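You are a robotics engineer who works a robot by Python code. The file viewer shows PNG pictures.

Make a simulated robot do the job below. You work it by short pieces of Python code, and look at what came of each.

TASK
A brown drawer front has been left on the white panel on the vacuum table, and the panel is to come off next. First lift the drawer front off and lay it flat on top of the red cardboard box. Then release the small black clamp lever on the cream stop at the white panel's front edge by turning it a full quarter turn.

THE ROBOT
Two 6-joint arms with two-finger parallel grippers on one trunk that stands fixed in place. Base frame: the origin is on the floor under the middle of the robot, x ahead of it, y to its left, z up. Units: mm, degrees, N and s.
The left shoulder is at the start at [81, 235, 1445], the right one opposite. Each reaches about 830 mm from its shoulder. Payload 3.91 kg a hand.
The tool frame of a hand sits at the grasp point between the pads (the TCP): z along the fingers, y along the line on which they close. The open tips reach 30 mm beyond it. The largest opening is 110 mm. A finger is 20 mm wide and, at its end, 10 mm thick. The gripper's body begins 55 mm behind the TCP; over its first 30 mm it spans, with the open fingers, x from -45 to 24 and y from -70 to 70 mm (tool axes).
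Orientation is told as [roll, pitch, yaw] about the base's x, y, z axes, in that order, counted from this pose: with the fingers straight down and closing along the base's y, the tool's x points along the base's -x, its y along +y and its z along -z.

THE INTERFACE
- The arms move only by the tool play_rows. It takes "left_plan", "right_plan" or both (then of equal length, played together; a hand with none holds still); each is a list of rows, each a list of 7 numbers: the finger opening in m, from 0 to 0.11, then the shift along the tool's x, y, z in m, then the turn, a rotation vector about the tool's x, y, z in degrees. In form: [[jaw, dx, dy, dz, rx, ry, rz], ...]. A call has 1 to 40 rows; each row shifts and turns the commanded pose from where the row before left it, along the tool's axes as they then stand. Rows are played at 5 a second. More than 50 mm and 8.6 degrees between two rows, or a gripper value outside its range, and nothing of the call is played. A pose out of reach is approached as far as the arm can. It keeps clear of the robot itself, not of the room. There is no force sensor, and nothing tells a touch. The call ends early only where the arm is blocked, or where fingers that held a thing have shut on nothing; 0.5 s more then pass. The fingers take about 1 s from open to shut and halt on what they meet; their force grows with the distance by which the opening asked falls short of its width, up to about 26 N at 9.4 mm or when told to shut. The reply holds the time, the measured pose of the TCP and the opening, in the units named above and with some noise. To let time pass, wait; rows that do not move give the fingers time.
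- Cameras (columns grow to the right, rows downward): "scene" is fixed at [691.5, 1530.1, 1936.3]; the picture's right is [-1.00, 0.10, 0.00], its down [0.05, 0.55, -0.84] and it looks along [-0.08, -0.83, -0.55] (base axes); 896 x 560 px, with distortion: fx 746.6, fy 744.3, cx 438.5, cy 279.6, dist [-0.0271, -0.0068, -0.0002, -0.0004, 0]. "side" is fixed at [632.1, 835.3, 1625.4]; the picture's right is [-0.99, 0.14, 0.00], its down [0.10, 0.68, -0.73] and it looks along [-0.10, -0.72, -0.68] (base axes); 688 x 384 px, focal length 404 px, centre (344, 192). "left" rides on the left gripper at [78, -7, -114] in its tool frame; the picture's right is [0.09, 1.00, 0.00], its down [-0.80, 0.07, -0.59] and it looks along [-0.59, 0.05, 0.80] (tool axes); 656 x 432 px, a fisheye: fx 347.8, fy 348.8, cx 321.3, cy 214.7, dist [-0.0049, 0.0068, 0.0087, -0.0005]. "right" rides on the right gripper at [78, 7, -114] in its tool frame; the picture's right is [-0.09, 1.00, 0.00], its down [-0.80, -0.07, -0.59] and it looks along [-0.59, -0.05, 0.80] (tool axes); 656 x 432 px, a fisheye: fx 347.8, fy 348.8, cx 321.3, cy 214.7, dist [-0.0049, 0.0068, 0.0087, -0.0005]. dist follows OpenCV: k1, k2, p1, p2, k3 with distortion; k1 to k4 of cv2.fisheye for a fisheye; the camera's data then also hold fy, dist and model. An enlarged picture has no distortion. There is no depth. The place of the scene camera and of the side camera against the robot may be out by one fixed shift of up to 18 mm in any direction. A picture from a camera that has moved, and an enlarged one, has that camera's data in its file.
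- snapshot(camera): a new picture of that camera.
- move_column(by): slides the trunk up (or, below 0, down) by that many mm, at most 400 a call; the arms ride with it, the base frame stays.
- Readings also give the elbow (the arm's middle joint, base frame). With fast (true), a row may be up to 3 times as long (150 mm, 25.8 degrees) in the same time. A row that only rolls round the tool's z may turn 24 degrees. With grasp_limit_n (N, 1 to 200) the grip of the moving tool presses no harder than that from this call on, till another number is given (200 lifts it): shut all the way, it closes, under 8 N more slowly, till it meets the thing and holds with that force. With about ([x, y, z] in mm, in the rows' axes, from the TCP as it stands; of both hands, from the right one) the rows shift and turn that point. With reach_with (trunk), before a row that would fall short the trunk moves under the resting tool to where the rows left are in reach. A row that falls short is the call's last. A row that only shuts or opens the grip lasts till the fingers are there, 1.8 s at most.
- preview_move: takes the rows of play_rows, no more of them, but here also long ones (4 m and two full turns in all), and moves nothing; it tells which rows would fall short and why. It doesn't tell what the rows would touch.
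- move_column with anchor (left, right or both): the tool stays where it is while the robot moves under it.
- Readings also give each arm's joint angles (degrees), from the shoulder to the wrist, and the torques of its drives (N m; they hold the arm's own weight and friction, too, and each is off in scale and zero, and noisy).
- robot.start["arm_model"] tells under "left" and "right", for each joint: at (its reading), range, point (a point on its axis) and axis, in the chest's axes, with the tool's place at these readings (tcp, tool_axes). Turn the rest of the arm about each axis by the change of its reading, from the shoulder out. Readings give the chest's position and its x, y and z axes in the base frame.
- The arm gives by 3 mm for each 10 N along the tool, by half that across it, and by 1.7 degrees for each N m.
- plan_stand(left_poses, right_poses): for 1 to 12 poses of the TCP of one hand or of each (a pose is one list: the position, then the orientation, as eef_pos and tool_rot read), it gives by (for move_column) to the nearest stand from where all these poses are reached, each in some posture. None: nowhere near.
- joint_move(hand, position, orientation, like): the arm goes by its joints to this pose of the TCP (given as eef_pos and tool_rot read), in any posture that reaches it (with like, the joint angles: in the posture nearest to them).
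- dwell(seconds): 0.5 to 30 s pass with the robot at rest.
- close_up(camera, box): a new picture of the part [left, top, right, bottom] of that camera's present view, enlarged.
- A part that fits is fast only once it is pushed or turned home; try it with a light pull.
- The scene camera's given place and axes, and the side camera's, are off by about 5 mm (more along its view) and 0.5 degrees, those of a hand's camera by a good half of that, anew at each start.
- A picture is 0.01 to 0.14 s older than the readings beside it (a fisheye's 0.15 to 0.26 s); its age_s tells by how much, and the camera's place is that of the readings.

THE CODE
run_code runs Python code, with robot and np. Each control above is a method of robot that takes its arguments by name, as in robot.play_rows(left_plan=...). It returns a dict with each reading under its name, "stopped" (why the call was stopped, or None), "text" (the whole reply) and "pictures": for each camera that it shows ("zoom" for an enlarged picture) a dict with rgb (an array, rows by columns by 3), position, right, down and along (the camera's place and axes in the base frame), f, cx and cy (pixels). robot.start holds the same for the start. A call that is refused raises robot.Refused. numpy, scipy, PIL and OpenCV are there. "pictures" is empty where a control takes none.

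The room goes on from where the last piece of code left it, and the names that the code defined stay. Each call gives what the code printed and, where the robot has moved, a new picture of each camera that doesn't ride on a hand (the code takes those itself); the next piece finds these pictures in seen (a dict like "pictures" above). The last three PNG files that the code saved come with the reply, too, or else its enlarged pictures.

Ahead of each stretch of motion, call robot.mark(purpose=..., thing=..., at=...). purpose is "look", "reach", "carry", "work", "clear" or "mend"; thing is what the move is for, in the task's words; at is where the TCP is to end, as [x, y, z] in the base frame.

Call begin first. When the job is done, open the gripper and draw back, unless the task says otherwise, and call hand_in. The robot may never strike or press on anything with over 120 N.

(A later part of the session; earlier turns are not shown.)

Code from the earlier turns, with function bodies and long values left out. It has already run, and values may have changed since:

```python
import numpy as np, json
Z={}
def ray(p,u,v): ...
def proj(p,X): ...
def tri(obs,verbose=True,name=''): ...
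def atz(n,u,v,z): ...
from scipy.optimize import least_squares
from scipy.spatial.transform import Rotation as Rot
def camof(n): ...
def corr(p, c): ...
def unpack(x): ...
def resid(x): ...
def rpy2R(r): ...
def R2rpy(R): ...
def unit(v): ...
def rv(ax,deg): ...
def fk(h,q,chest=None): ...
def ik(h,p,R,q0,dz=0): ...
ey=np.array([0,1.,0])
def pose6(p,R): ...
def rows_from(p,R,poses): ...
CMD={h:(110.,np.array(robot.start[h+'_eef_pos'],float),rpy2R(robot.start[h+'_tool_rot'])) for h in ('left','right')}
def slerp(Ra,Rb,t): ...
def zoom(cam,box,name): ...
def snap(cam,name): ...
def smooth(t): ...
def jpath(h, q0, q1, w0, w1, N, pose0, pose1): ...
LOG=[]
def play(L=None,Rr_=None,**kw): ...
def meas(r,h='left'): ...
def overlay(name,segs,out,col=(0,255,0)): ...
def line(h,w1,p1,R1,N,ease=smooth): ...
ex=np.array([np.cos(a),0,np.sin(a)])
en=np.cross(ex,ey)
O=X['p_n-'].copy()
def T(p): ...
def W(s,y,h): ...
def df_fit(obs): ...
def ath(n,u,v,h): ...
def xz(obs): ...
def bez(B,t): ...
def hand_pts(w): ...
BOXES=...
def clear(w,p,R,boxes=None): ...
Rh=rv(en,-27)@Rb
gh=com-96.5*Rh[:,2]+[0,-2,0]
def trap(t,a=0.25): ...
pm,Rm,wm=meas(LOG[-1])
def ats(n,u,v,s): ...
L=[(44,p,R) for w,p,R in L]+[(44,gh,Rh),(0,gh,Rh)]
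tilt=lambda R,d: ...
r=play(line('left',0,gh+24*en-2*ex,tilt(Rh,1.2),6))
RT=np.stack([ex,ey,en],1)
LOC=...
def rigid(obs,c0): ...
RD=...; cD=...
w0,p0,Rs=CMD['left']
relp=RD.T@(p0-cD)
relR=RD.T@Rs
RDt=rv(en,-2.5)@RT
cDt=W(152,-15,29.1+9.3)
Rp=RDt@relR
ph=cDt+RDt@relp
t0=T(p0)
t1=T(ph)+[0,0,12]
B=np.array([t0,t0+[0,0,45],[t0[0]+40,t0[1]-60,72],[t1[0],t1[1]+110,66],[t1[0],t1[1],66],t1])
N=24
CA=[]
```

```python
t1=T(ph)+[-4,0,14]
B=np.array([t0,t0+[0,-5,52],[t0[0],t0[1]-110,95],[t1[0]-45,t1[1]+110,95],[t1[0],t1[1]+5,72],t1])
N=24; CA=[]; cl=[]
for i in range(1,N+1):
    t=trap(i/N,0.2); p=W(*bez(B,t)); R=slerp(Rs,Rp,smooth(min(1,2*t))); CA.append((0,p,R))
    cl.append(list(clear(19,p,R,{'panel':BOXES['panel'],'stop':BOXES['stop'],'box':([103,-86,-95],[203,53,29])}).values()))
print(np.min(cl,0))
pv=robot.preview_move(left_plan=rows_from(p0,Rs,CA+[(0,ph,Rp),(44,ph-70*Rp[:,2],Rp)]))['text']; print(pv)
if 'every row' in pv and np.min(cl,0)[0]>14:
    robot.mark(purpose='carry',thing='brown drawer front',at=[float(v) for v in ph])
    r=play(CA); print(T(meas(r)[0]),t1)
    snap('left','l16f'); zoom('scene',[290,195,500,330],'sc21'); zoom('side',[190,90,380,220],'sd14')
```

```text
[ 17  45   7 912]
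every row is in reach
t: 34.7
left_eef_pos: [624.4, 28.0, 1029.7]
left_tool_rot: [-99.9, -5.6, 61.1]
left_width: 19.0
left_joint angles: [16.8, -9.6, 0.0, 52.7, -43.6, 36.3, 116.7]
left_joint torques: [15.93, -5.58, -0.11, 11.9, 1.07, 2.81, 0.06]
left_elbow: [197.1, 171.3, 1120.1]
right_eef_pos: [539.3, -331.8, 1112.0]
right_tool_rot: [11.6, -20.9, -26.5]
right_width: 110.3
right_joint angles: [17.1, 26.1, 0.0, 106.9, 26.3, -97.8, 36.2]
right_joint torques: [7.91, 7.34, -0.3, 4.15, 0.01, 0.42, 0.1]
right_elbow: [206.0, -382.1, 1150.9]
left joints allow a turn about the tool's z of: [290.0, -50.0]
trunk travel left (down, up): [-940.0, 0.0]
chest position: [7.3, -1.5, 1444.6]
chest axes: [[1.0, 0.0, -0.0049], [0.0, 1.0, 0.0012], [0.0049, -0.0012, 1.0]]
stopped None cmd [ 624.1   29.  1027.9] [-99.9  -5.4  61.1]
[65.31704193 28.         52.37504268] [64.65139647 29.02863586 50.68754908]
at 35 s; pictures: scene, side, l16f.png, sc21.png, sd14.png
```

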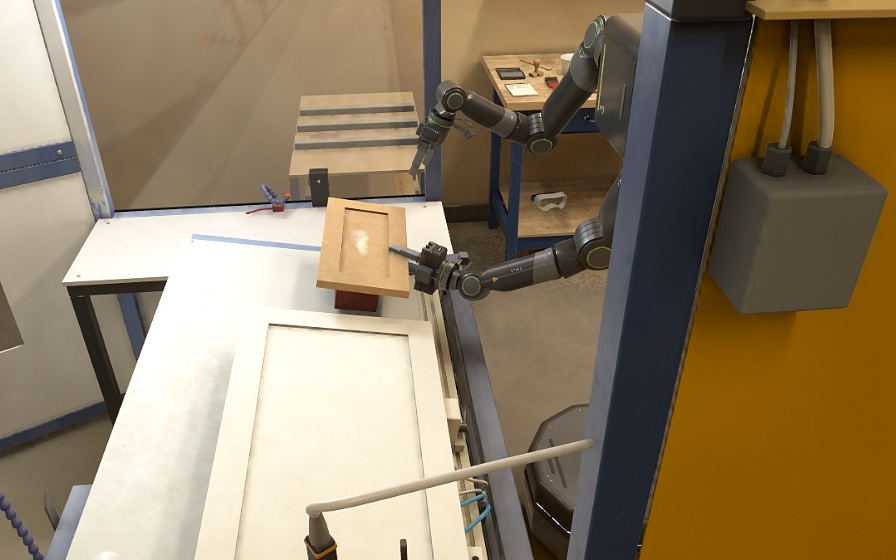

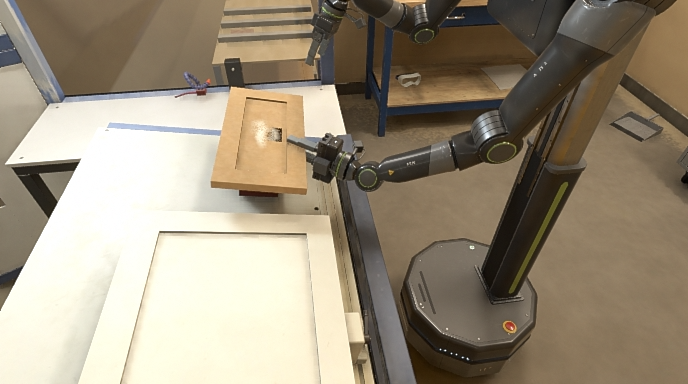

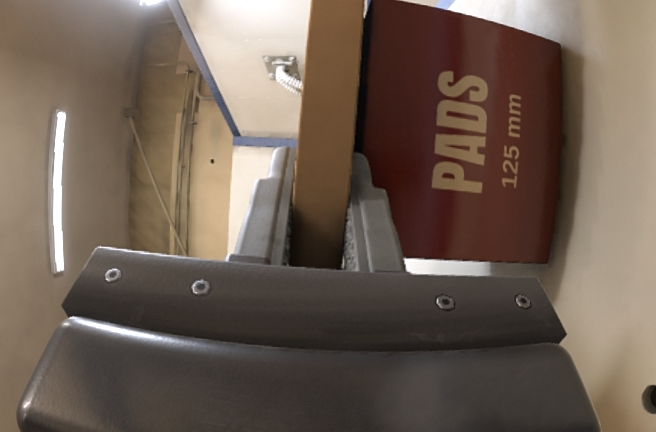

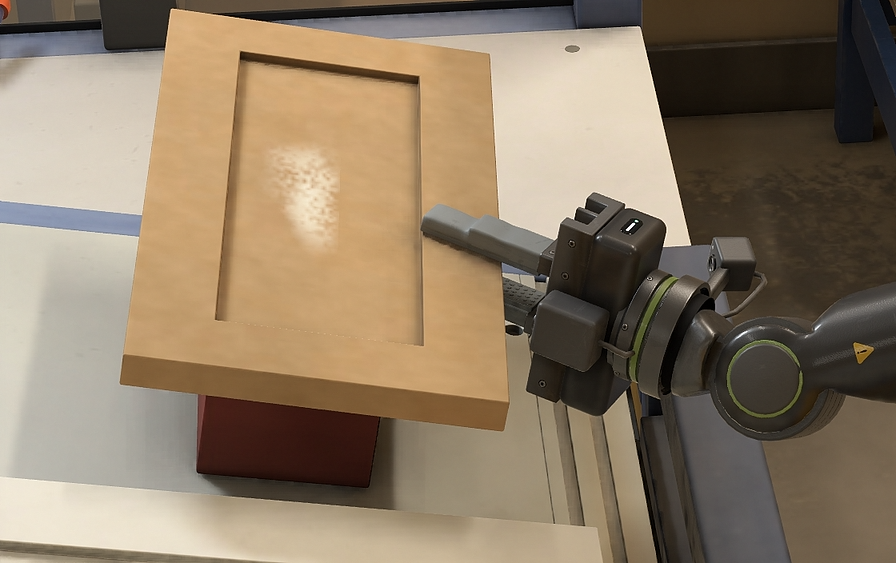

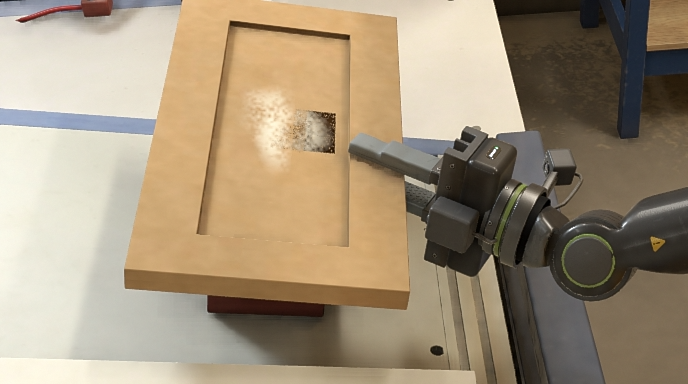

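```python
cD,RD=rigid({'n-':[('sc21',490,54),('sd14',397,17)],'f-':[('sc21',170,8)],'n+':[('sc21',508,402),('sd14',409.5,291)],'f+':[('sc21',122,354),('sd14',124,268)],'in-':[('sc21',419.5,76),('sd14',351,35)],'if-':[('sc21',240,51),('sd14',230,20)],'in+':[('sc21',423,346),('sd14',349,247)],'if+':[('sc21',215,320),('sd14',196,234)]},[150,-15,50])
print([T(cD+RD@(np.array(LOC[k])-[0,0,18])).round() for k in ('n-','f-','n+','f+')])
pm,Rm,wm=meas(LOG[-1]); print('tip corners',[T(pm+Rm@[xx,yy,30]).round(1) for xx in (-10,10) for yy in (10,32)])
print('box face',[T(ats('l16f',u,v,103.3)).round(1) for u,v in ((372,20),(362,140),(561,43),(549,263),(410,258))])
print('box base',T(tri([('sc21',197,472),('sd14',207,312)])).round(1),T(tri([('sc21',370,488),('sd14',323,317)])).round(1))
```

```text
centre (table) [147.  -17.2  51.8] rot [ 0.14 -0.44 -2.5 ] rms 0.52
[array([  38., -213.,   42.]), array([ 238., -221.,   43.]), array([ 56., 187.,  43.]), array([256., 178.,  44.])]
tip corners [array([96.5, 22. , 42.7]), array([96.7, 22. , 20.7]), array([86.7,  4.6, 42.6]), array([86.9,  4.6, 20.6])]
box face [array([103.3, -70.4,  28.7]), array([103.3,  -4. ,  29.9]), array([103.3, -86.1, -96.8]), array([103.3,  54.8, -97.1]), array([103.3,  54.7,  -1.5])]
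 [786.4  55.  912.6] [0.2 0.2]
 [688.6  54.8 893.5] [0.4 0.4]
box base [202.7  55.  -92.7] [103.1  54.8 -93.4]
at 35 s; pictures: none, as the robot has not moved
```

```python
w0,p0,Rs=CMD['left']
r=play(line('left',0,p0+3*ex-14*en,rv([0,1,0],0.7)@Rs,5)); print(T(meas(r)[0]))
snap('left','l17f'); zoom('scene',[290,195,500,330],'sc22'); zoom('side',[190,85,380,215],'sd15')
```

```text
t: 36.0
left_eef_pos: [629.3, 27.8, 1018.2]
left_tool_rot: [-99.6, -5.3, 61.1]
left_width: 19.0
left_joint angles: [19.5, -9.0, 0.0, 46.7, -39.0, 38.4, 112.7]
left_joint torques: [15.74, -3.61, 0.07, 9.01, 0.9, 2.18, -0.15]
left_elbow: [211.9, 173.3, 1124.0]
right_eef_pos: [537.8, -332.5, 1112.0]
right_tool_rot: [11.6, -20.9, -26.5]
right_width: 110.3
right_joint angles: [17.1, 26.1, 0.0, 106.9, 26.3, -97.8, 36.2]
right_joint torques: [8.41, 6.57, 0.0, 3.67, -0.03, 0.52, 0.11]
right_elbow: [206.0, -382.1, 1150.9]
left joints allow a turn about the tool's z of: [280.0, -60.0]
trunk travel left (down, up): [-940.0, 0.0]
chest position: [6.0, -0.3, 1445.3]
chest axes: [[1.0, 0.0, -0.0041], [0.0, 1.0, 0.0013], [0.0041, -0.0013, 1.0]]
stopped None cmd [ 629.6   29.  1014.7] [-99.3  -5.1  61. ]
[67.99667856 27.8        40.16522911]
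at 36 s; pictures: scene, side, l17f.png, sc22.png, sd15.png
```

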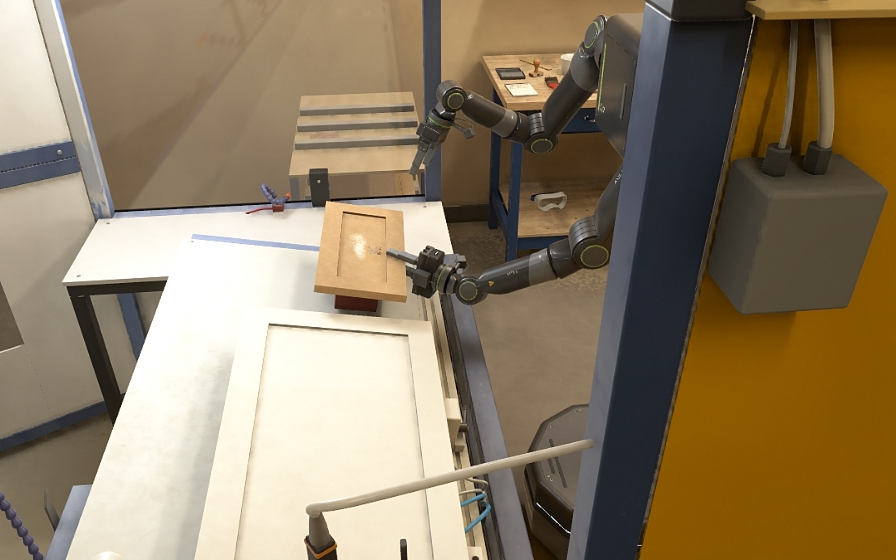

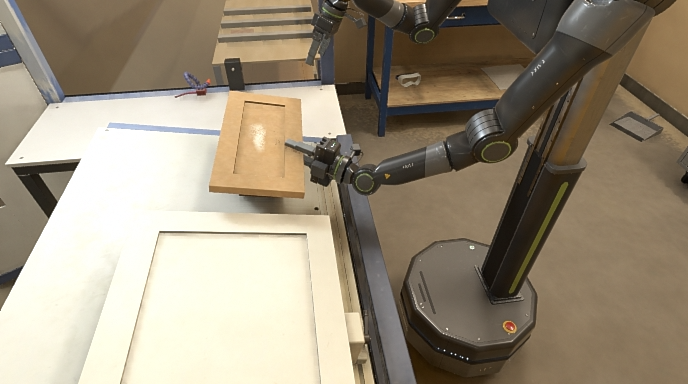

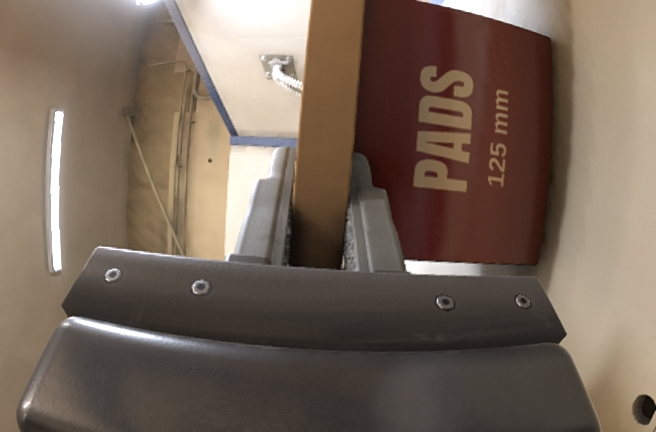

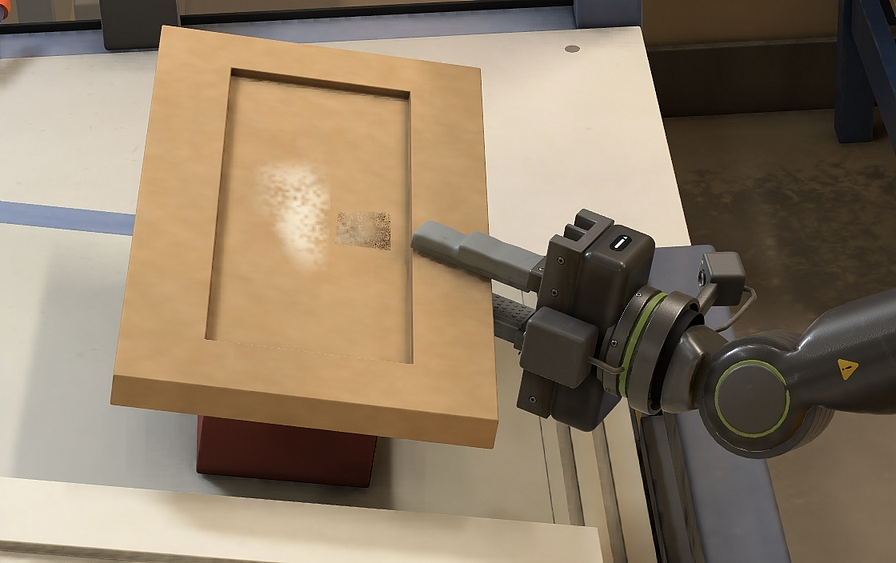

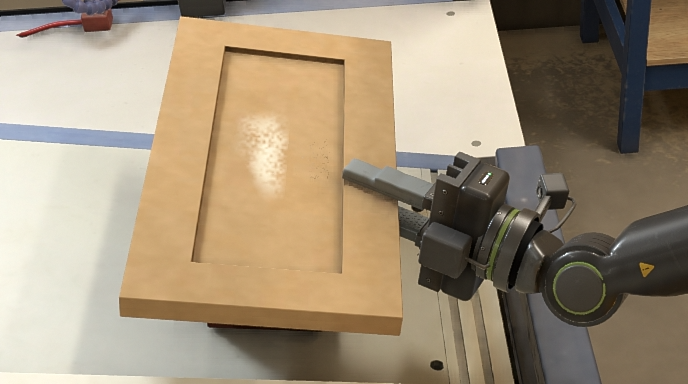

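```python
w0,p0,Rs=CMD['left']
pb=p0-72*Rs[:,2]+1*en
L=[(44,p0-0.5*en,Rs),(44,p0-0.5*en,Rs),(44,p0-0.5*en,Rs),(44,p0-0.5*en,Rs)]+[(44,p,R) for w,p,R in line('left',44,pb,Rs,6)]
robot.mark(purpose='clear',thing='brown drawer front',at=[float(v) for v in pb])
r=play(L); print(T(meas(r)[0]))
snap('left','l18f'); zoom('scene',[290,195,500,330],'sc23'); zoom('side',[190,85,380,215],'sd16')
```

```text
t: 39.7
left_eef_pos: [568.6, 63.6, 1004.8]
left_tool_rot: [-99.2, -5.2, 61.0]
left_width: 43.8
left_joint angles: [7.2, -7.7, 0.0, 60.8, -47.7, 39.1, 121.5]
left_joint torques: [9.36, -3.01, 0.16, 6.77, 0.35, 0.66, 0.04]
left_elbow: [142.9, 188.0, 1102.5]
right_eef_pos: [538.2, -332.3, 1112.0]
right_tool_rot: [11.6, -20.9, -26.5]
right_width: 110.3
right_joint angles: [17.3, 26.1, 0.0, 106.6, 26.3, -97.7, 36.1]
right_joint torques: [7.8, 6.88, 0.19, 3.74, 0.01, 0.4, 0.14]
right_elbow: [206.7, -382.6, 1151.4]
left joints allow a turn about the tool's z of: [290.0, -50.0]
trunk travel left (down, up): [-940.0, 0.0]
chest position: [5.4, -1.7, 1445.7]
chest axes: [[1.0, 0.0, -0.0035], [0.0, 1.0, 0.0011], [0.0035, -0.0011, 1.0]]
stopped None cmd [ 567.8   64.4 1004.1] [-99.3  -5.1  61. ]
[ 5.86414916 63.6        38.26818119]
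at 40 s; pictures: scene, side, l18f.png, sc23.png, sd16.png
```

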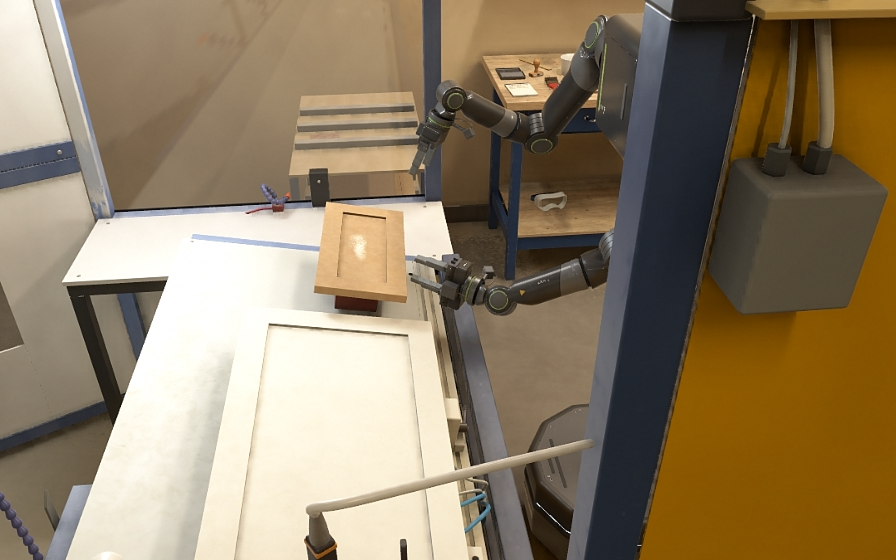

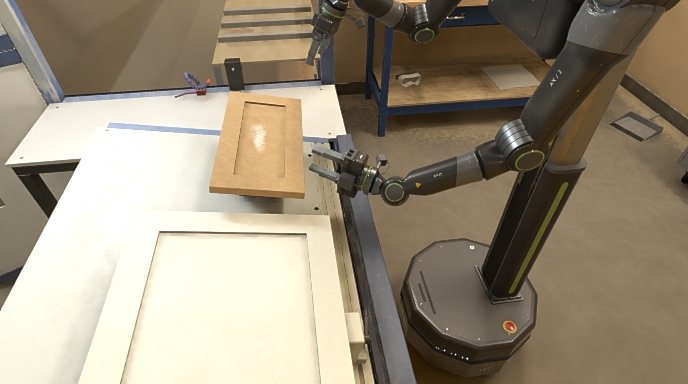

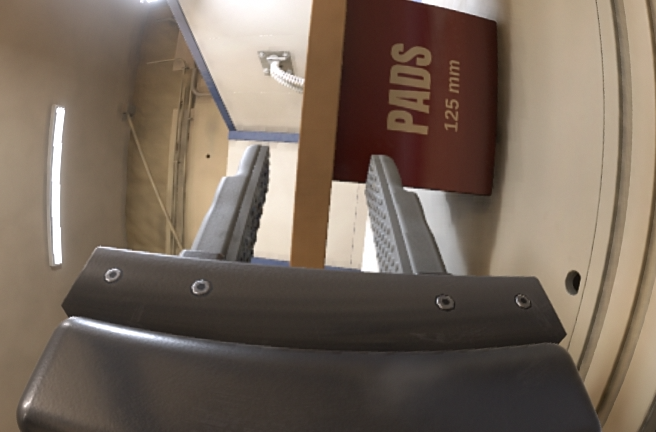

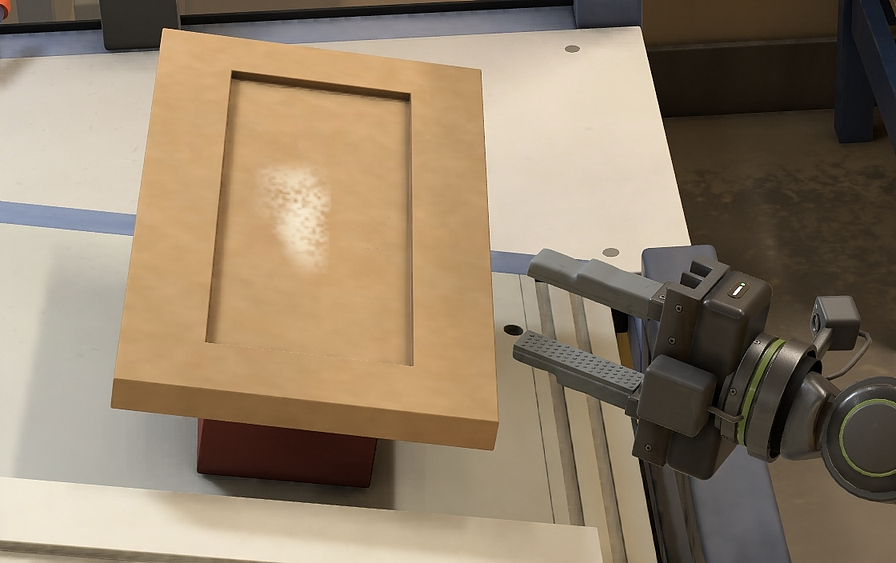

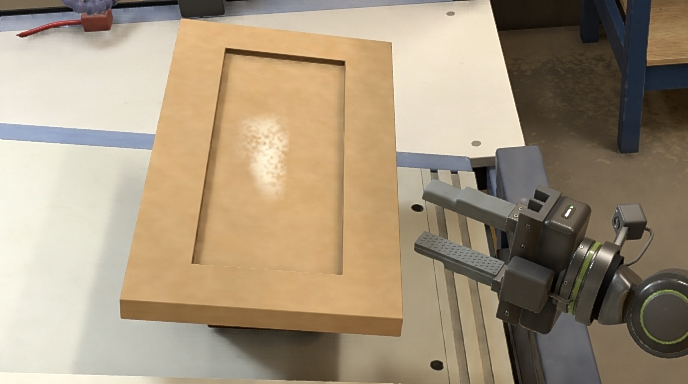

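```python
cD,RD=rigid({'n-':[('sc23',481.5,70),('sd16',392,43)],'f-':[('sc23',163,28),('sd16',181,18)],'n+':[('sc23',498.5,421),('sd16',402.5,319)],'f+':[('sc23',113,378),('sd16',120,299)],'in-':[('sc23',411,93),('sd16',345.5,61)],'if-':[('sc23',231,70),('sd16',225,48)],'in+':[('sc23',413.5,365),('sd16',343,275)],'if+':[('sc23',205,342),('sd16',191,263)]},[150,-15,40])
HUB=W(-57.4,474.2,-55.5)
def lever_pose(th,pitch=26,yaw=0,flip=1,rad=47,depth=13,hub=None):
    hub=HUB if hub is None else hub
    t=np.radians(th); rdir=-np.cos(t)*ey+np.sin(t)*en
    u=unit(rdir-np.tan(np.radians(10))*ex)
    z=rv(en,yaw)@(np.cos(np.radians(pitch))*ex-np.sin(np.radians(pitch))*en)
    x=flip*unit(u-(u@z)*z); R=np.stack([x,np.cross(z,x),z],1)
    return hub+rad*rdir-(30-depth)*z,R
for flip,yaws,pit in ((1,(0,0),(26,26)),(1,(0,15),(26,20)),(1,(10,20),(26,20)),(-1,(0,0),(26,20)),(-1,(-5,-10),(24,12))):
    q=[0,20,0,60,0,25,105 if flip>0 else -75]; print(flip,yaws,pit)
    for th in (0,30,60,95):
        k=th/95
        p,R=lever_pose(th,pit[0]+(pit[1]-pit[0])*k,yaws[0]+(yaws[1]-yaws[0])*k,flip); q,e,_=ik('left',p,R,q); print('  ',th,q.round(),round(e,1))
zoom('scene',[425,395,500,460],'sc24'); zoom('side',[335,305,395,370],'sd17')
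```

```text
centre (table) [150.4 -16.3  39. ] rot [ 0.08  0.21 -2.46] rms 0.52
1 (0, 0) (26, 26)
   0 [ -1.  22.   0.  58. -16.  20. 122.] 0.0
   30 [ -4.  23.   0.  65. -21.  15. 156.] 0.0
   60 [ -6.  24.   0.  68.  -5.  13. 172.] 15.2
   95 [ -7.  27.   0.  76.  41.   0. 172.] 33.3
1 (0, 15) (26, 20)
   0 [ -1.  22.   0.  58. -16.  20. 122.] 0.0
   30 [ -4.  21.   0.  65.  -1.  14. 137.] 0.0
   60 [ -5.  22.   0.  69.  20.  13. 152.] 0.0
   95 [ -5.  23.   0.  69.  45.  15. 172.] 4.8
1 (10, 20) (26, 20)
   0 [-2. 18.  0. 62. 17. 13. 86.] 0.0
   30 [-4. 18.  0. 68. 39. 12. 96.] 0.0
   60 [ -5.  20.   0.  71.  54.  13. 121.] 0.0
   95 [ -5.  21.   0.  69.  58.  17. 161.] 0.0
-1 (0, 0) (26, 20)
   0 [ -1.  22.   0.  58. -16.  20. -58.] 0.0
   30 [ -4.  23.   0.  64. -15.  18. -29.] 0.0
   60 [ -5.  25.   0.  65. -12.  19.   2.] 0.0
   95 [-4. 28.  0. 61. -8. 25. 41.] 0.0
-1 (-5, -10) (24, 12)
   0 [  0.  23.   0.  53. -21.  27. -53.] 0.0
   30 [ -1.  25.   0.  56. -19.  30. -25.] 0.0
   60 [ -1.  27.   0.  54. -16.  36.   5.] 0.0
   95 [  3.  29.   0.  43. -13.  49.  40.] 0.0
at 40 s; pictures: sc24.png, sd17.png
```

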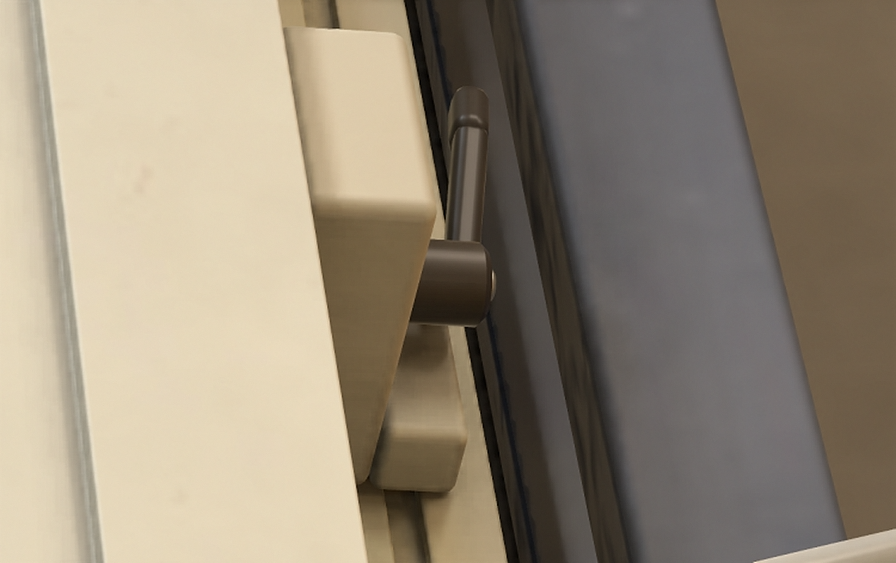

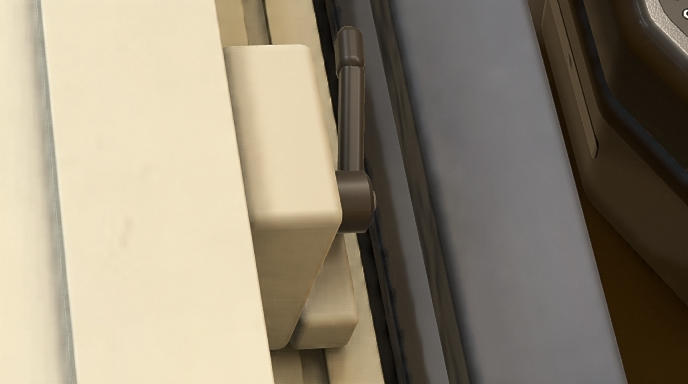

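```python
def hand_pts(w):
    P_=[[xx,s_*yy,zz] for xx in (-10,10) for s_ in (-1,1) for zz,th in ((30,10),(20,10),(10,10),(8,15),(-5,15),(-15,16),(-35,16),(-55,16)) for yy in (w/2,w/2+th)]
    P_+=[[xx,yy,zz] for xx in (-24,0,24) for yy in (-60,-45,-30,0,30,45,60) for zz in (-55,-70,-85,-110)]
    P_+=[[-45,yy,zz] for yy in (-18,0,18) for zz in (-58,-100)]+[[xx,yy,zz] for xx in (65,100) for yy in (-25,10) for zz in (-100,-125,-150)]
    return np.array(P_,float)
BX={'df':([41,-221,29],[260,190,48]),'panel':([0,207,-18],[400,1000,1]),'stop':([-32,446,-95],[0,505,-8]),'foot':([-52,446,-95],[-30,506,-74]),'table':([-65,-250,-130],[600,1000,-93])}
def clear2(w,p,R):
    o=clear(w,p,R,BX); pts=p+hand_pts(w)@R.T
    o['rail']=int(np.linalg.norm(np.maximum(np.maximum(np.array([449,-250,800])-pts,pts-np.array([498,1000,868])),0),axis=1).min()); del o['zmin']; return o
def lp(th,**kw):
    k=th/90; return lever_pose(th,25-10*k,-5-5*k,-1,**kw)
gl,Rl=lp(0); prel=gl-38*Rl[:,2]
pm,Rm,wm=meas(LOG[-1]); CMD['left']=(44,pm,slerp(CMD['left'][2],Rm,0.5)); w0,p0,Rs=CMD['left']
Rl0=Rl@rv([0,0,1],180)
t0=T(p0); t1=T(prel)
B=np.array([t0,t0+[-60,70,5],[t1[0]-5,t1[1]-110,30],t1+[-14,1,12],t1])
N=28; TR=[]; q=LOG[-1]['left_joint angles']
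for i in range(1,N+1):
    t=trap(i/N,0.15); p=W(*bez(B,t)); R=slerp(Rs,Rl0,t)@rv([0,0,1],180*t); w=44-14*min(1,4*t); w=30
    TR.append((w,p,R)); q,e,_=ik('left',p,R,q)
    if i%2==0: print(i,T(p).round(),q.round(),clear2(w,p,R))
x=np.array(rows_from(p0,Rs,TR)); mx=np.linalg.norm(x[:,4:],axis=1).max(); print(mx)
print('grasp',clear2(30,gl,Rl))
for th in (0,15,30,45,60,75,90,100): print(th,clear2(11,*lp(th)))
pe,Re=lp(100)
print(robot.preview_move(left_plan=rows_from(p0,Rs,TR+[(30,gl,Rl)]+[(0,*lp(th)) for th in (20,40,60,80,100)]+[(30,pe-80*Re[:,2]+[0,0,30],Re)]))['text'])
```

```text
2 [ 1. 69. 39.] [  7.  -7.   0.  61. -48.  39. 118.] {'df': 9, 'panel': 77, 'stop': 291, 'foot': 304, 'table': 70, 'rail': 57}
4 [-13.  90.  39.] [  3.  -6.   0.  66. -49.  37. 111.] {'df': 22, 'panel': 72, 'stop': 274, 'foot': 281, 'table': 70, 'rail': 55}
6 [-32. 125.  38.] [ -1.  -4.   0.  71. -50.  35. 100.] {'df': 39, 'panel': 63, 'stop': 241, 'foot': 248, 'table': 73, 'rail': 56}
8 [-50. 165.  36.] [ -4.   0.   0.  75. -49.  33.  88.] {'df': 55, 'panel': 39, 'stop': 207, 'foot': 219, 'table': 81, 'rail': 58}
10 [-66. 208.  31.] [ -7.   5.   0.  77. -46.  32.  74.] {'df': 76, 'panel': 36, 'stop': 174, 'foot': 193, 'table': 92, 'rail': 57}
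12 [-81. 251.  25.] [ -9.   9.   0.  77. -41.  31.  59.] {'df': 102, 'panel': 48, 'stop': 148, 'foot': 159, 'table': 96, 'rail': 62}
14 [-92. 293.  17.] [-10.  14.   0.  76. -36.  31.  43.] {'df': 131, 'panel': 57, 'stop': 126, 'foot': 136, 'table': 93, 'rail': 67}
16 [-101.  332.    9.] [-10.  17.   0.  73. -31.  31.  26.] {'df': 163, 'panel': 65, 'stop': 101, 'foot': 120, 'table': 80, 'rail': 68}
18 [-108.  366.   -1.] [-10.  20.   0.  70. -27.  31.  10.] {'df': 196, 'panel': 70, 'stop': 73, 'foot': 93, 'table': 67, 'rail': 51}
20 [-111.  394.  -10.] [ -9.  23.   0.  67. -24.  31.  -6.] {'df': 227, 'panel': 73, 'stop': 54, 'foot': 75, 'table': 56, 'rail': 37}
22 [-112.  415.  -19.] [ -8.  24.   0.  64. -22.  30. -21.] {'df': 251, 'panel': 74, 'stop': 45, 'foot': 57, 'table': 47, 'rail': 25}
24 [-111.  428.  -27.] [ -7.  24.   0.  63. -22.  27. -36.] {'df': 259, 'panel': 72, 'stop': 41, 'foot': 44, 'table': 40, 'rail': 18}
26 [-108.  431.  -31.] [ -7.  24.   0.  63. -22.  25. -46.] {'df': 259, 'panel': 69, 'stop': 38, 'foot': 38, 'table': 36, 'rail': 15}
28 [-107.  432.  -32.] [ -7.  24.   0.  63. -22.  24. -50.] {'df': 258, 'panel': 68, 'stop': 37, 'foot': 37, 'table': 35, 'rail': 14}
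7.567000597339092
grasp {'df': 246, 'panel': 39, 'stop': 11, 'foot': 8, 'table': 9, 'rail': 6}
0 {'df': 251, 'panel': 47, 'stop': 12, 'foot': 8, 'table': 17, 'rail': 6}
15 {'df': 251, 'panel': 42, 'stop': 9, 'foot': 14, 'table': 28, 'rail': 10}
30 {'df': 255, 'panel': 38, 'stop': 8, 'foot': 23, 'table': 39, 'rail': 14}
45 {'df': 256, 'panel': 38, 'stop': 8, 'foot': 31, 'table': 49, 'rail': 21}
60 {'df': 261, 'panel': 38, 'stop': 8, 'foot': 39, 'table': 58, 'rail': 32}
75 {'df': 269, 'panel': 39, 'stop': 10, 'foot': 46, 'table': 65, 'rail': 45}
90 {'df': 281, 'panel': 39, 'stop': 9, 'foot': 51, 'table': 70, 'rail': 53}
100 {'df': 290, 'panel': 40, 'stop': 8, 'foot': 49, 'table': 68, 'rail': 51}
every row is in reach
at 40 s; pictures: scene, side
```

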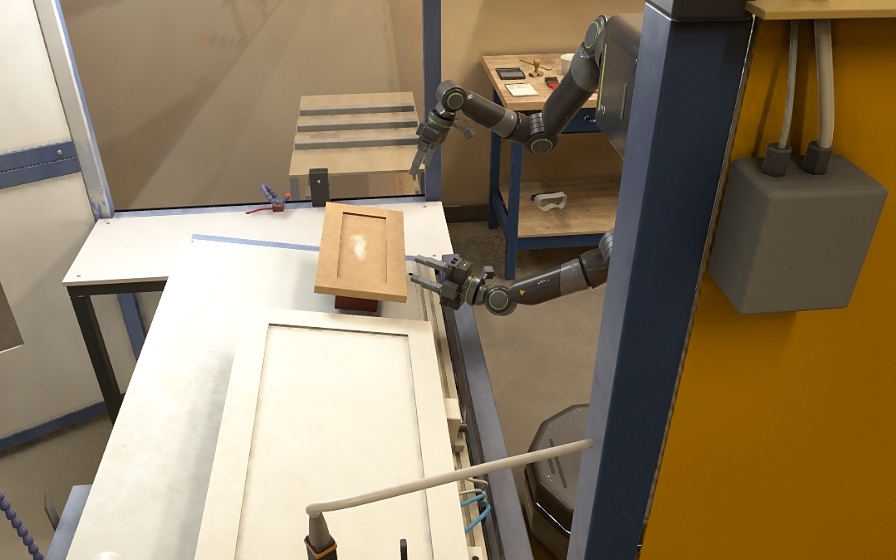

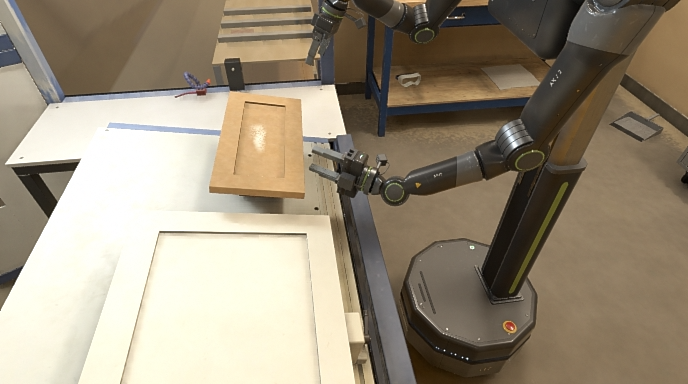

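```python
def lp(th,**kw):
    k=th/90; return lever_pose(th,31-16*k,-8-4*k,-1,depth=11,**kw)
gl,Rl=lp(0); prel=gl-34*Rl[:,2]; Rl0=Rl@rv([0,0,1],180); t1=T(prel)
B=np.array([t0,t0+[-70,60,5],[t1[0]-5,t1[1]-110,30],t1+[-14,1,12],t1])
N=28; TR=[]; q=LOG[-1]['left_joint angles']; cl=[]
for i in range(1,N+1):
    t=trap(i/N,0.15); p=W(*bez(B,t)); R=slerp(Rs,Rl0,t)@rv([0,0,1],180*t); w=44 if i<4 else 28
    TR.append((w,p,R)); q,e,_=ik('left',p,R,q); cl.append(list(clear2(w,p,R).values()))
print(np.min(cl,0),q.round())
mx=np.linalg.norm(np.array(rows_from(p0,Rs,TR))[:,4:],axis=1).max(); print(mx)
cg=clear2(28,gl,Rl); print('grasp',cg)
for th in (0,15,30,45,60,75,90,100):
    q,e,_=ik('left',*lp(th),q); print(th,clear2(11,*lp(th)),q.round())
pe,Re=lp(100)
pv=robot.preview_move(left_plan=rows_from(p0,Rs,TR+[(30,gl,Rl)]+[(0,*lp(th)) for th in (20,40,60,80,100)]+[(30,pe-80*Re[:,2]+[0,0,30],Re)]))['text']; print(pv)
if 'every row' in pv and mx<8.5 and cg['rail']>=10:
    robot.mark(purpose='reach',thing='black clamp lever',at=[float(v) for v in gl])
    r=play(TR); print(T(meas(r)[0]),t1)
    snap('left','l19f'); zoom('left',[240,30,420,210],'l19'); zoom('scene',[425,360,570,470],'sc25')
```

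```text
[13 35 32 36 36 18] [ -7.  26.   0.  67. -45.  20. -26.]
7.526529853361928
grasp {'df': 247, 'panel': 41, 'stop': 12, 'foot': 9, 'table': 11, 'rail': 10}
0 {'df': 251, 'panel': 48, 'stop': 13, 'foot': 9, 'table': 18, 'rail': 11} [ -1.  25.   0.  60. -44.  21. -29.]
15 {'df': 251, 'panel': 43, 'stop': 10, 'foot': 15, 'table': 29, 'rail': 16} [ -2.  26.   0.  61. -39.  23. -20.]
30 {'df': 256, 'panel': 40, 'stop': 9, 'foot': 23, 'table': 39, 'rail': 21} [ -3.  26.   0.  61. -34.  25. -11.]
45 {'df': 257, 'panel': 39, 'stop': 9, 'foot': 31, 'table': 49, 'rail': 28} [ -3.  27.   0.  60. -29.  29.   0.]
60 {'df': 262, 'panel': 40, 'stop': 9, 'foot': 39, 'table': 58, 'rail': 37} [ -2.  29.   0.  57. -24.  33.  12.]
75 {'df': 270, 'panel': 40, 'stop': 11, 'foot': 46, 'table': 65, 'rail': 48} [ -1.  29.   0.  53. -21.  38.  25.]
90 {'df': 282, 'panel': 41, 'stop': 11, 'foot': 52, 'table': 71, 'rail': 54} [  1.  30.   0.  47. -18.  45.  38.]
100 {'df': 291, 'panel': 41, 'stop': 10, 'foot': 50, 'table': 69, 'rail': 51} [  4.  30.   0.  41. -17.  50.  47.]
every row is in reach
t: 46.3
left_eef_pos: [473.2, 432.2, 919.9]
left_tool_rot: [69.6, 2.2, -98.0]
left_width: 27.6
left_joint angles: [-7.8, 26.3, 0.0, 68.5, -44.7, 19.1, -26.1]
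left_joint torques: [3.8, 7.8, 0.56, 5.98, 0.18, 0.28, -0.01]
left_elbow: [49.0, 389.7, 1133.8]
right_eef_pos: [540.1, -330.2, 1112.9]
right_tool_rot: [11.5, -21.0, -26.5]
right_width: 110.3
right_joint angles: [17.3, 26.0, 0.0, 106.4, 26.3, -97.6, 36.0]
right_joint torques: [8.21, 6.64, -0.56, 4.25, -0.02, 0.36, 0.15]
right_elbow: [206.7, -382.6, 1151.4]
left joints allow a turn about the tool's z of: [140.0, -200.0]
trunk travel left (down, up): [-940.0, 0.0]
chest position: [4.6, 0.7, 1446.0]
chest axes: [[1.0, 0.0, -0.0028], [0.0, 1.0, -0.0003], [0.0028, 0.0003, 1.0]]
stopped None cmd [474.6 433.5 919.4] [ 69.6   2.4 -98.2]
[-103.64020728  432.2         -27.44305013] [-102.3877466   433.52261546  -28.20298203]
at 46 s; pictures: scene, side, l19f.png, l19.png, sc25.png
```

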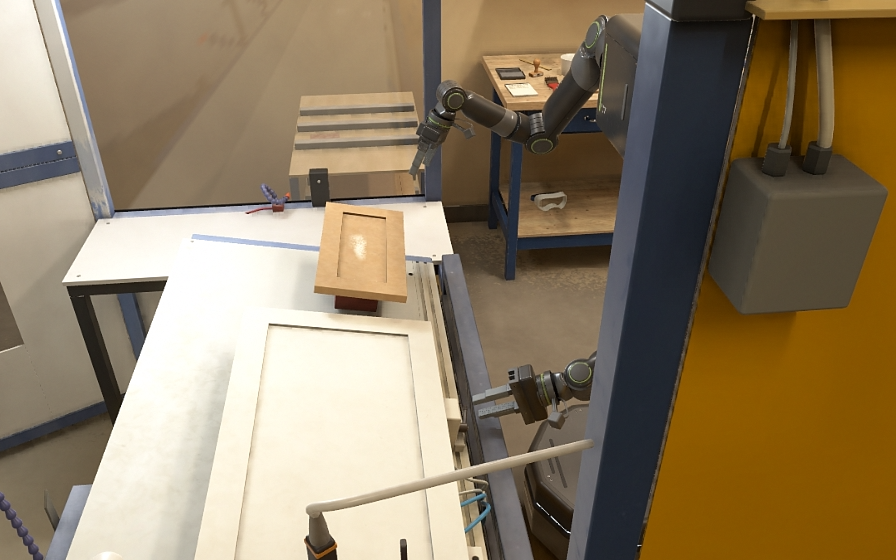

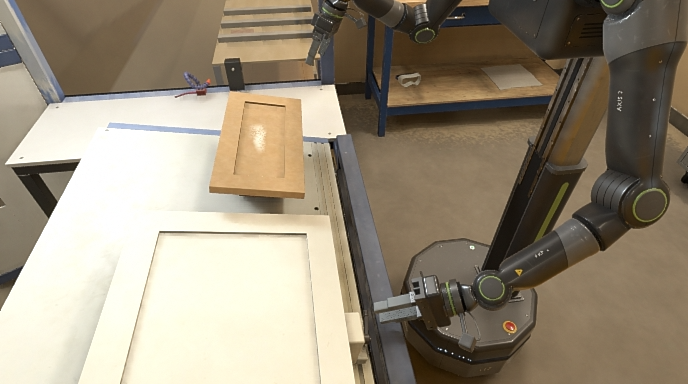

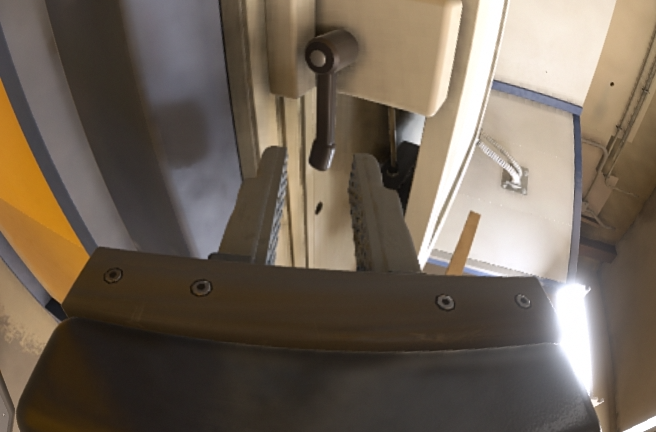

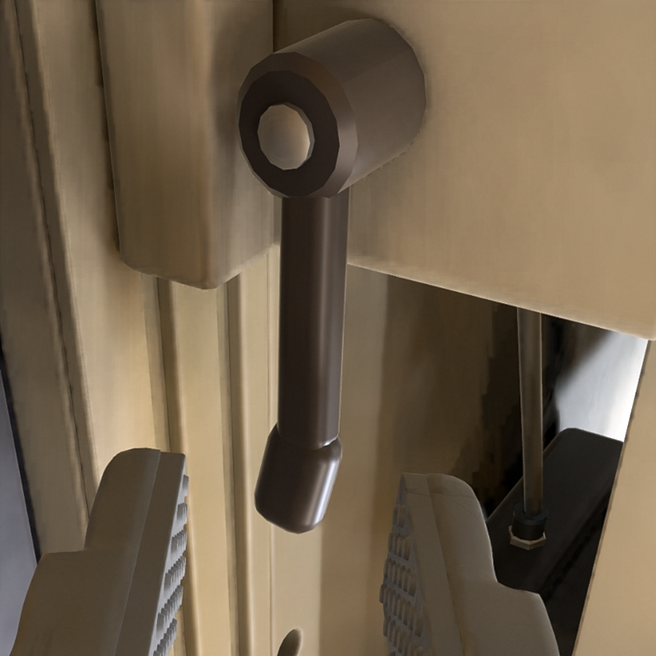

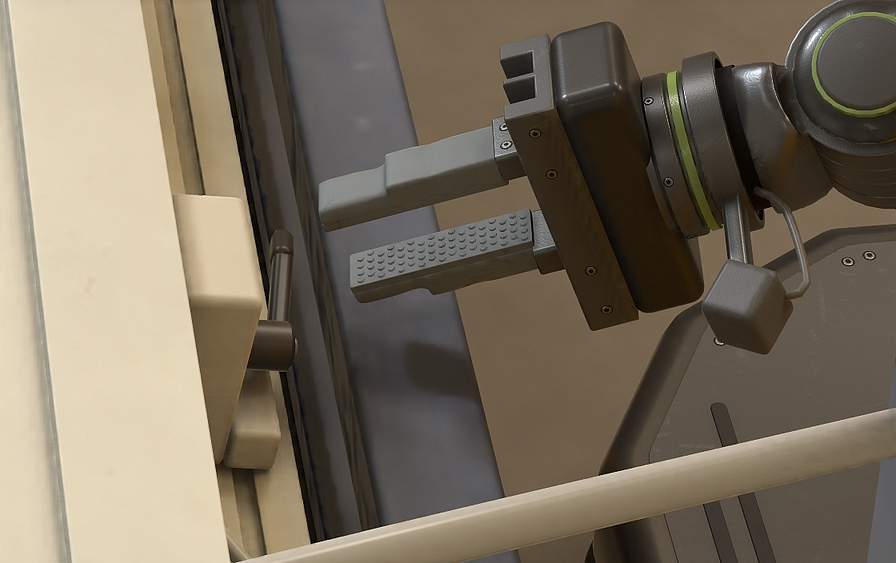

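```python
scr=tri([('l19',284,137),('sc24',493,286),('sd17',374.5,202),('l1',353,249),('r1',347,281)]); print('screw',T(scr).round(1))
kn=tri([('l19',297,478),('sc24',469,112),('sd17',349,48),('l1',162,228),('r1',217,289)]); print('knob',T(kn).round(1))
print('single view',T(ats('l19',284,137,-57.4)).round(1),T(ats('l19',297,478,-58.5)).round(1),T(ats('l19',372,88,-32)).round(1))
pm,Rm,wm=meas(LOG[-1])
for s_ in (-1,1): print(proj(Z['l19'],pm+Rm@[10,s_*(wm/2+1.5),30]).round(),proj(Z['sc25'],pm+Rm@[10,s_*(wm/2+1.5),30]).round())
print('rail',xz([('l19f',226,60),('sc25',340,330),('l12f',415,80)]),xz([('l19f',85,100),('sc25',480,420),('l12f',474,80),('l0',320,92)]))
print('body corner',[(pm+Rm@[24,yy,-55]).round() for yy in (-55,-60)],[proj(Z['sc25'],pm+Rm@[22,yy,-55]).round() for yy in (-50,-55,-60)])
```

```text
[524.2 474.5 900.5] [1.3 0.9 0.8 1.  0.4]
screw [-57.2 474.5 -55.9]
 [522.3 422.8 904.2] [0.8 0.5 0.5 1.  0.6]
knob [-58.3 422.8 -52. ]
single view [-57.4 474.8 -54.3] [-58.5 423.7 -51.2] [-32.  474.7 -54.9]
[[171. 458.]] [[351. 286.]]
[[391. 476.]] [[326. 230.]]
rail (array([497.4, 870.3]), array([ 0.3,  3.6, -3.7])) (array([448.1, 844.8]), array([-4.1,  0.8, -2.6,  5.5]))
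body corner [array([407., 467., 888.]), array([405., 467., 884.])] [array([[587., 318.]]), array([[591., 327.]]), array([[595., 336.]])]
at 46 s; pictures: none, as the robot has not moved
```

```python
HUB=W(-57.4,474.6,-55.0)
gl,Rl=lp(3.7)
CMD['left']=(28,pm,slerp(CMD['left'][2],Rm,0.5))
L=line('left',28,gl,Rl,5)+[(28,gl,Rl),(0,gl,Rl)]
r=play(L); print(T(meas(r)[0]),T(gl))
zoom('left',[230,0,430,200],'l20'); zoom('scene',[425,360,570,470],'sc26')
```

```text
t: 48.4
left_eef_pos: [506.0, 430.5, 908.2]
left_tool_rot: [70.0, -0.2, -97.7]
left_width: 16.7
left_joint angles: [-1.7, 25.2, 0.0, 60.2, -42.8, 21.8, -27.3]
left_joint torques: [7.64, 9.46, -0.03, 6.33, 0.85, 0.51, 0.08]
left_elbow: [86.8, 383.2, 1125.2]
right_eef_pos: [540.3, -330.4, 1112.8]
right_tool_rot: [11.5, -21.0, -26.5]
right_width: 110.3
right_joint angles: [17.3, 26.1, 0.0, 106.5, 26.3, -97.7, 36.1]
right_joint torques: [7.81, 6.87, -0.08, 3.67, 0.06, 0.52, 0.23]
right_elbow: [206.7, -382.6, 1151.4]
left joints allow a turn about the tool's z of: [140.0, -200.0]
trunk travel left (down, up): [-940.0, 0.0]
chest position: [6.2, -0.2, 1445.4]
chest axes: [[1.0, -0.0002, -0.0033], [0.0002, 1.0, -0.0002], [0.0033, 0.0002, 1.0]]
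stopped None cmd [505.5 430.  910.8] [ 70.3  -0.6 -97.3]
[-73.58280695 430.5        -45.02948484] [-73.63125141 430.02664427 -42.3688705 ]
at 48 s; pictures: scene, side, l20.png, sc26.png
```

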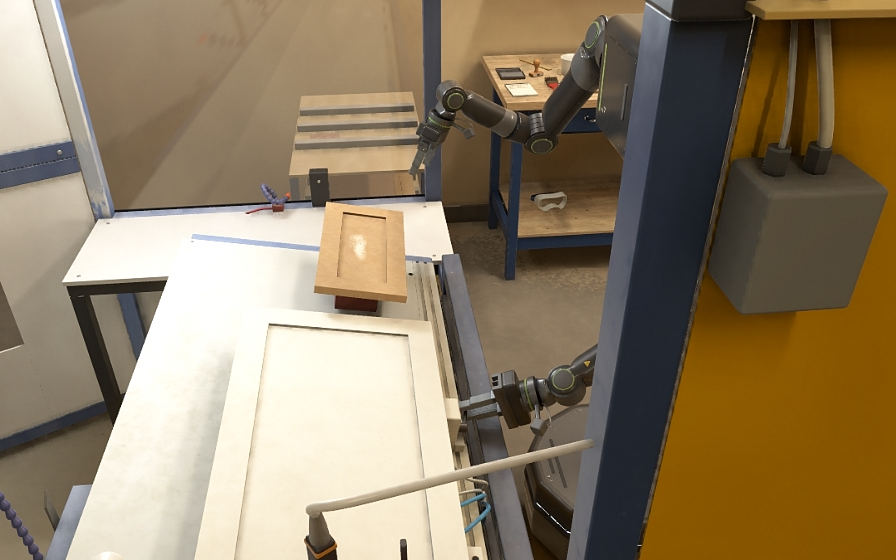

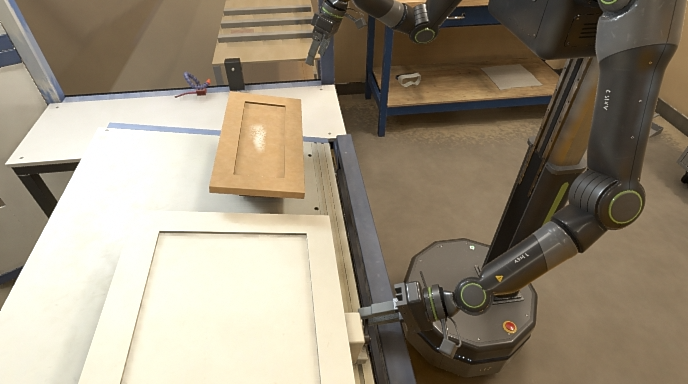

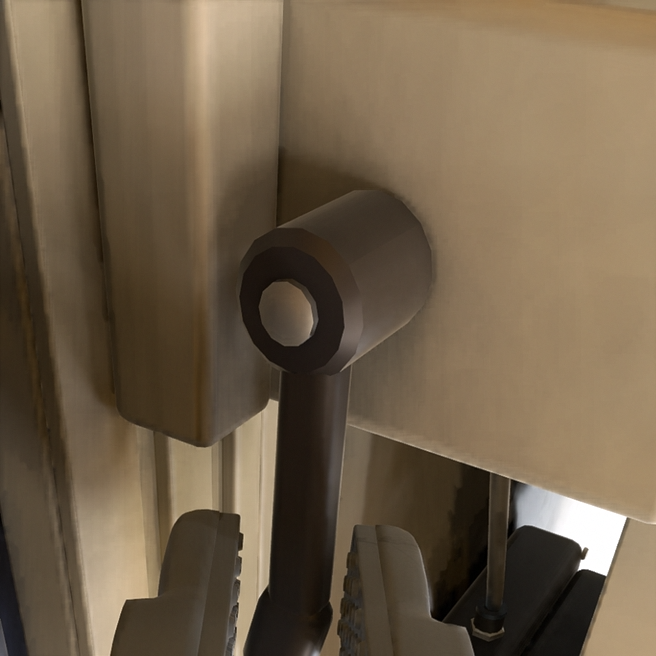

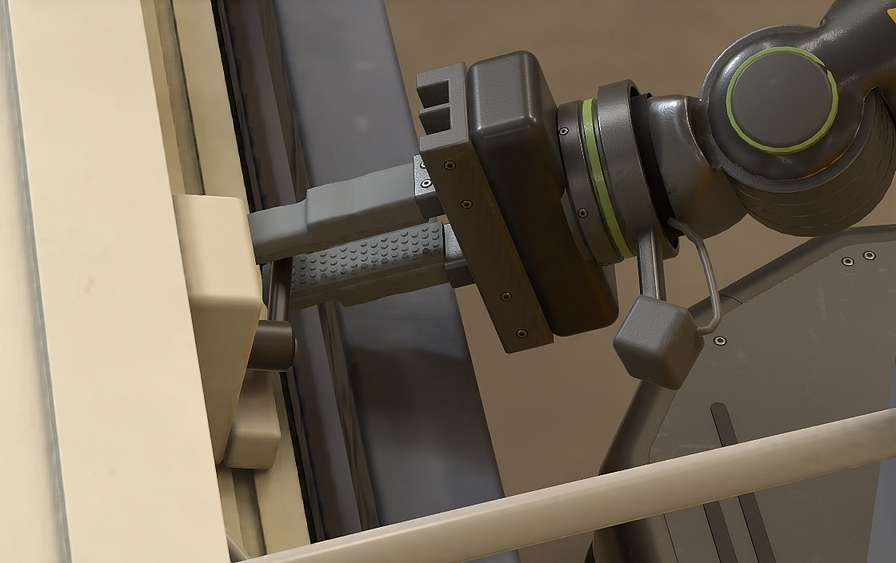

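```python
N=18
L=[(0,*lp(3.7+(94-3.7)*trap(i/N,0.2))) for i in range(1,N+1)]
print(np.linalg.norm(np.array(rows_from(*CMD['left'][1:],L))[:,4:],axis=1).max())
robot.mark(purpose='work',thing='black clamp lever',at=[float(v) for v in L[-1][1]])
r=play(L); print(T(meas(r)[0]),T(L[-1][1]))
snap('left','l21f'); zoom('left',[220,30,420,230],'l21'); zoom('scene',[425,360,570,470],'sc27'); zoom('side',[325,290,445,384],'sd18')
```

```text
6.619813334824849
t: 52.6
left_eef_pos: [497.5, 480.7, 944.1]
left_tool_rot: [18.6, -86.0, -30.0]
left_width: 16.4
left_joint angles: [1.7, 30.0, 0.0, 45.0, -16.7, 47.2, 40.1]
left_joint torques: [11.94, 15.14, 0.04, 8.68, 2.77, 1.71, 0.54]
left_elbow: [109.9, 411.2, 1143.1]
right_eef_pos: [540.1, -330.1, 1112.8]
right_tool_rot: [11.5, -21.0, -26.5]
right_width: 110.3
right_joint angles: [17.3, 26.1, 0.0, 106.6, 26.3, -97.7, 36.1]
right_joint torques: [8.2, 6.61, -0.42, 3.61, -0.06, 0.4, 0.06]
right_elbow: [206.7, -382.6, 1151.4]
left joints allow a turn about the tool's z of: [210.0, -130.0]
trunk travel left (down, up): [-940.0, 0.0]
chest position: [6.2, 0.2, 1445.4]
chest axes: [[1.0, -0.0001, -0.0034], [0.0001, 1.0, -0.0005], [0.0034, 0.0005, 1.0]]
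stopped None cmd [496.5 481.8 948.7] [  4.8 -86.2 -16.6]
[-75.26958423 480.7         -8.17551921] [-75.39789313 481.7625303   -3.4250789 ]
at 53 s; pictures: scene, side, l21.png, sc27.png, sd18.png
```

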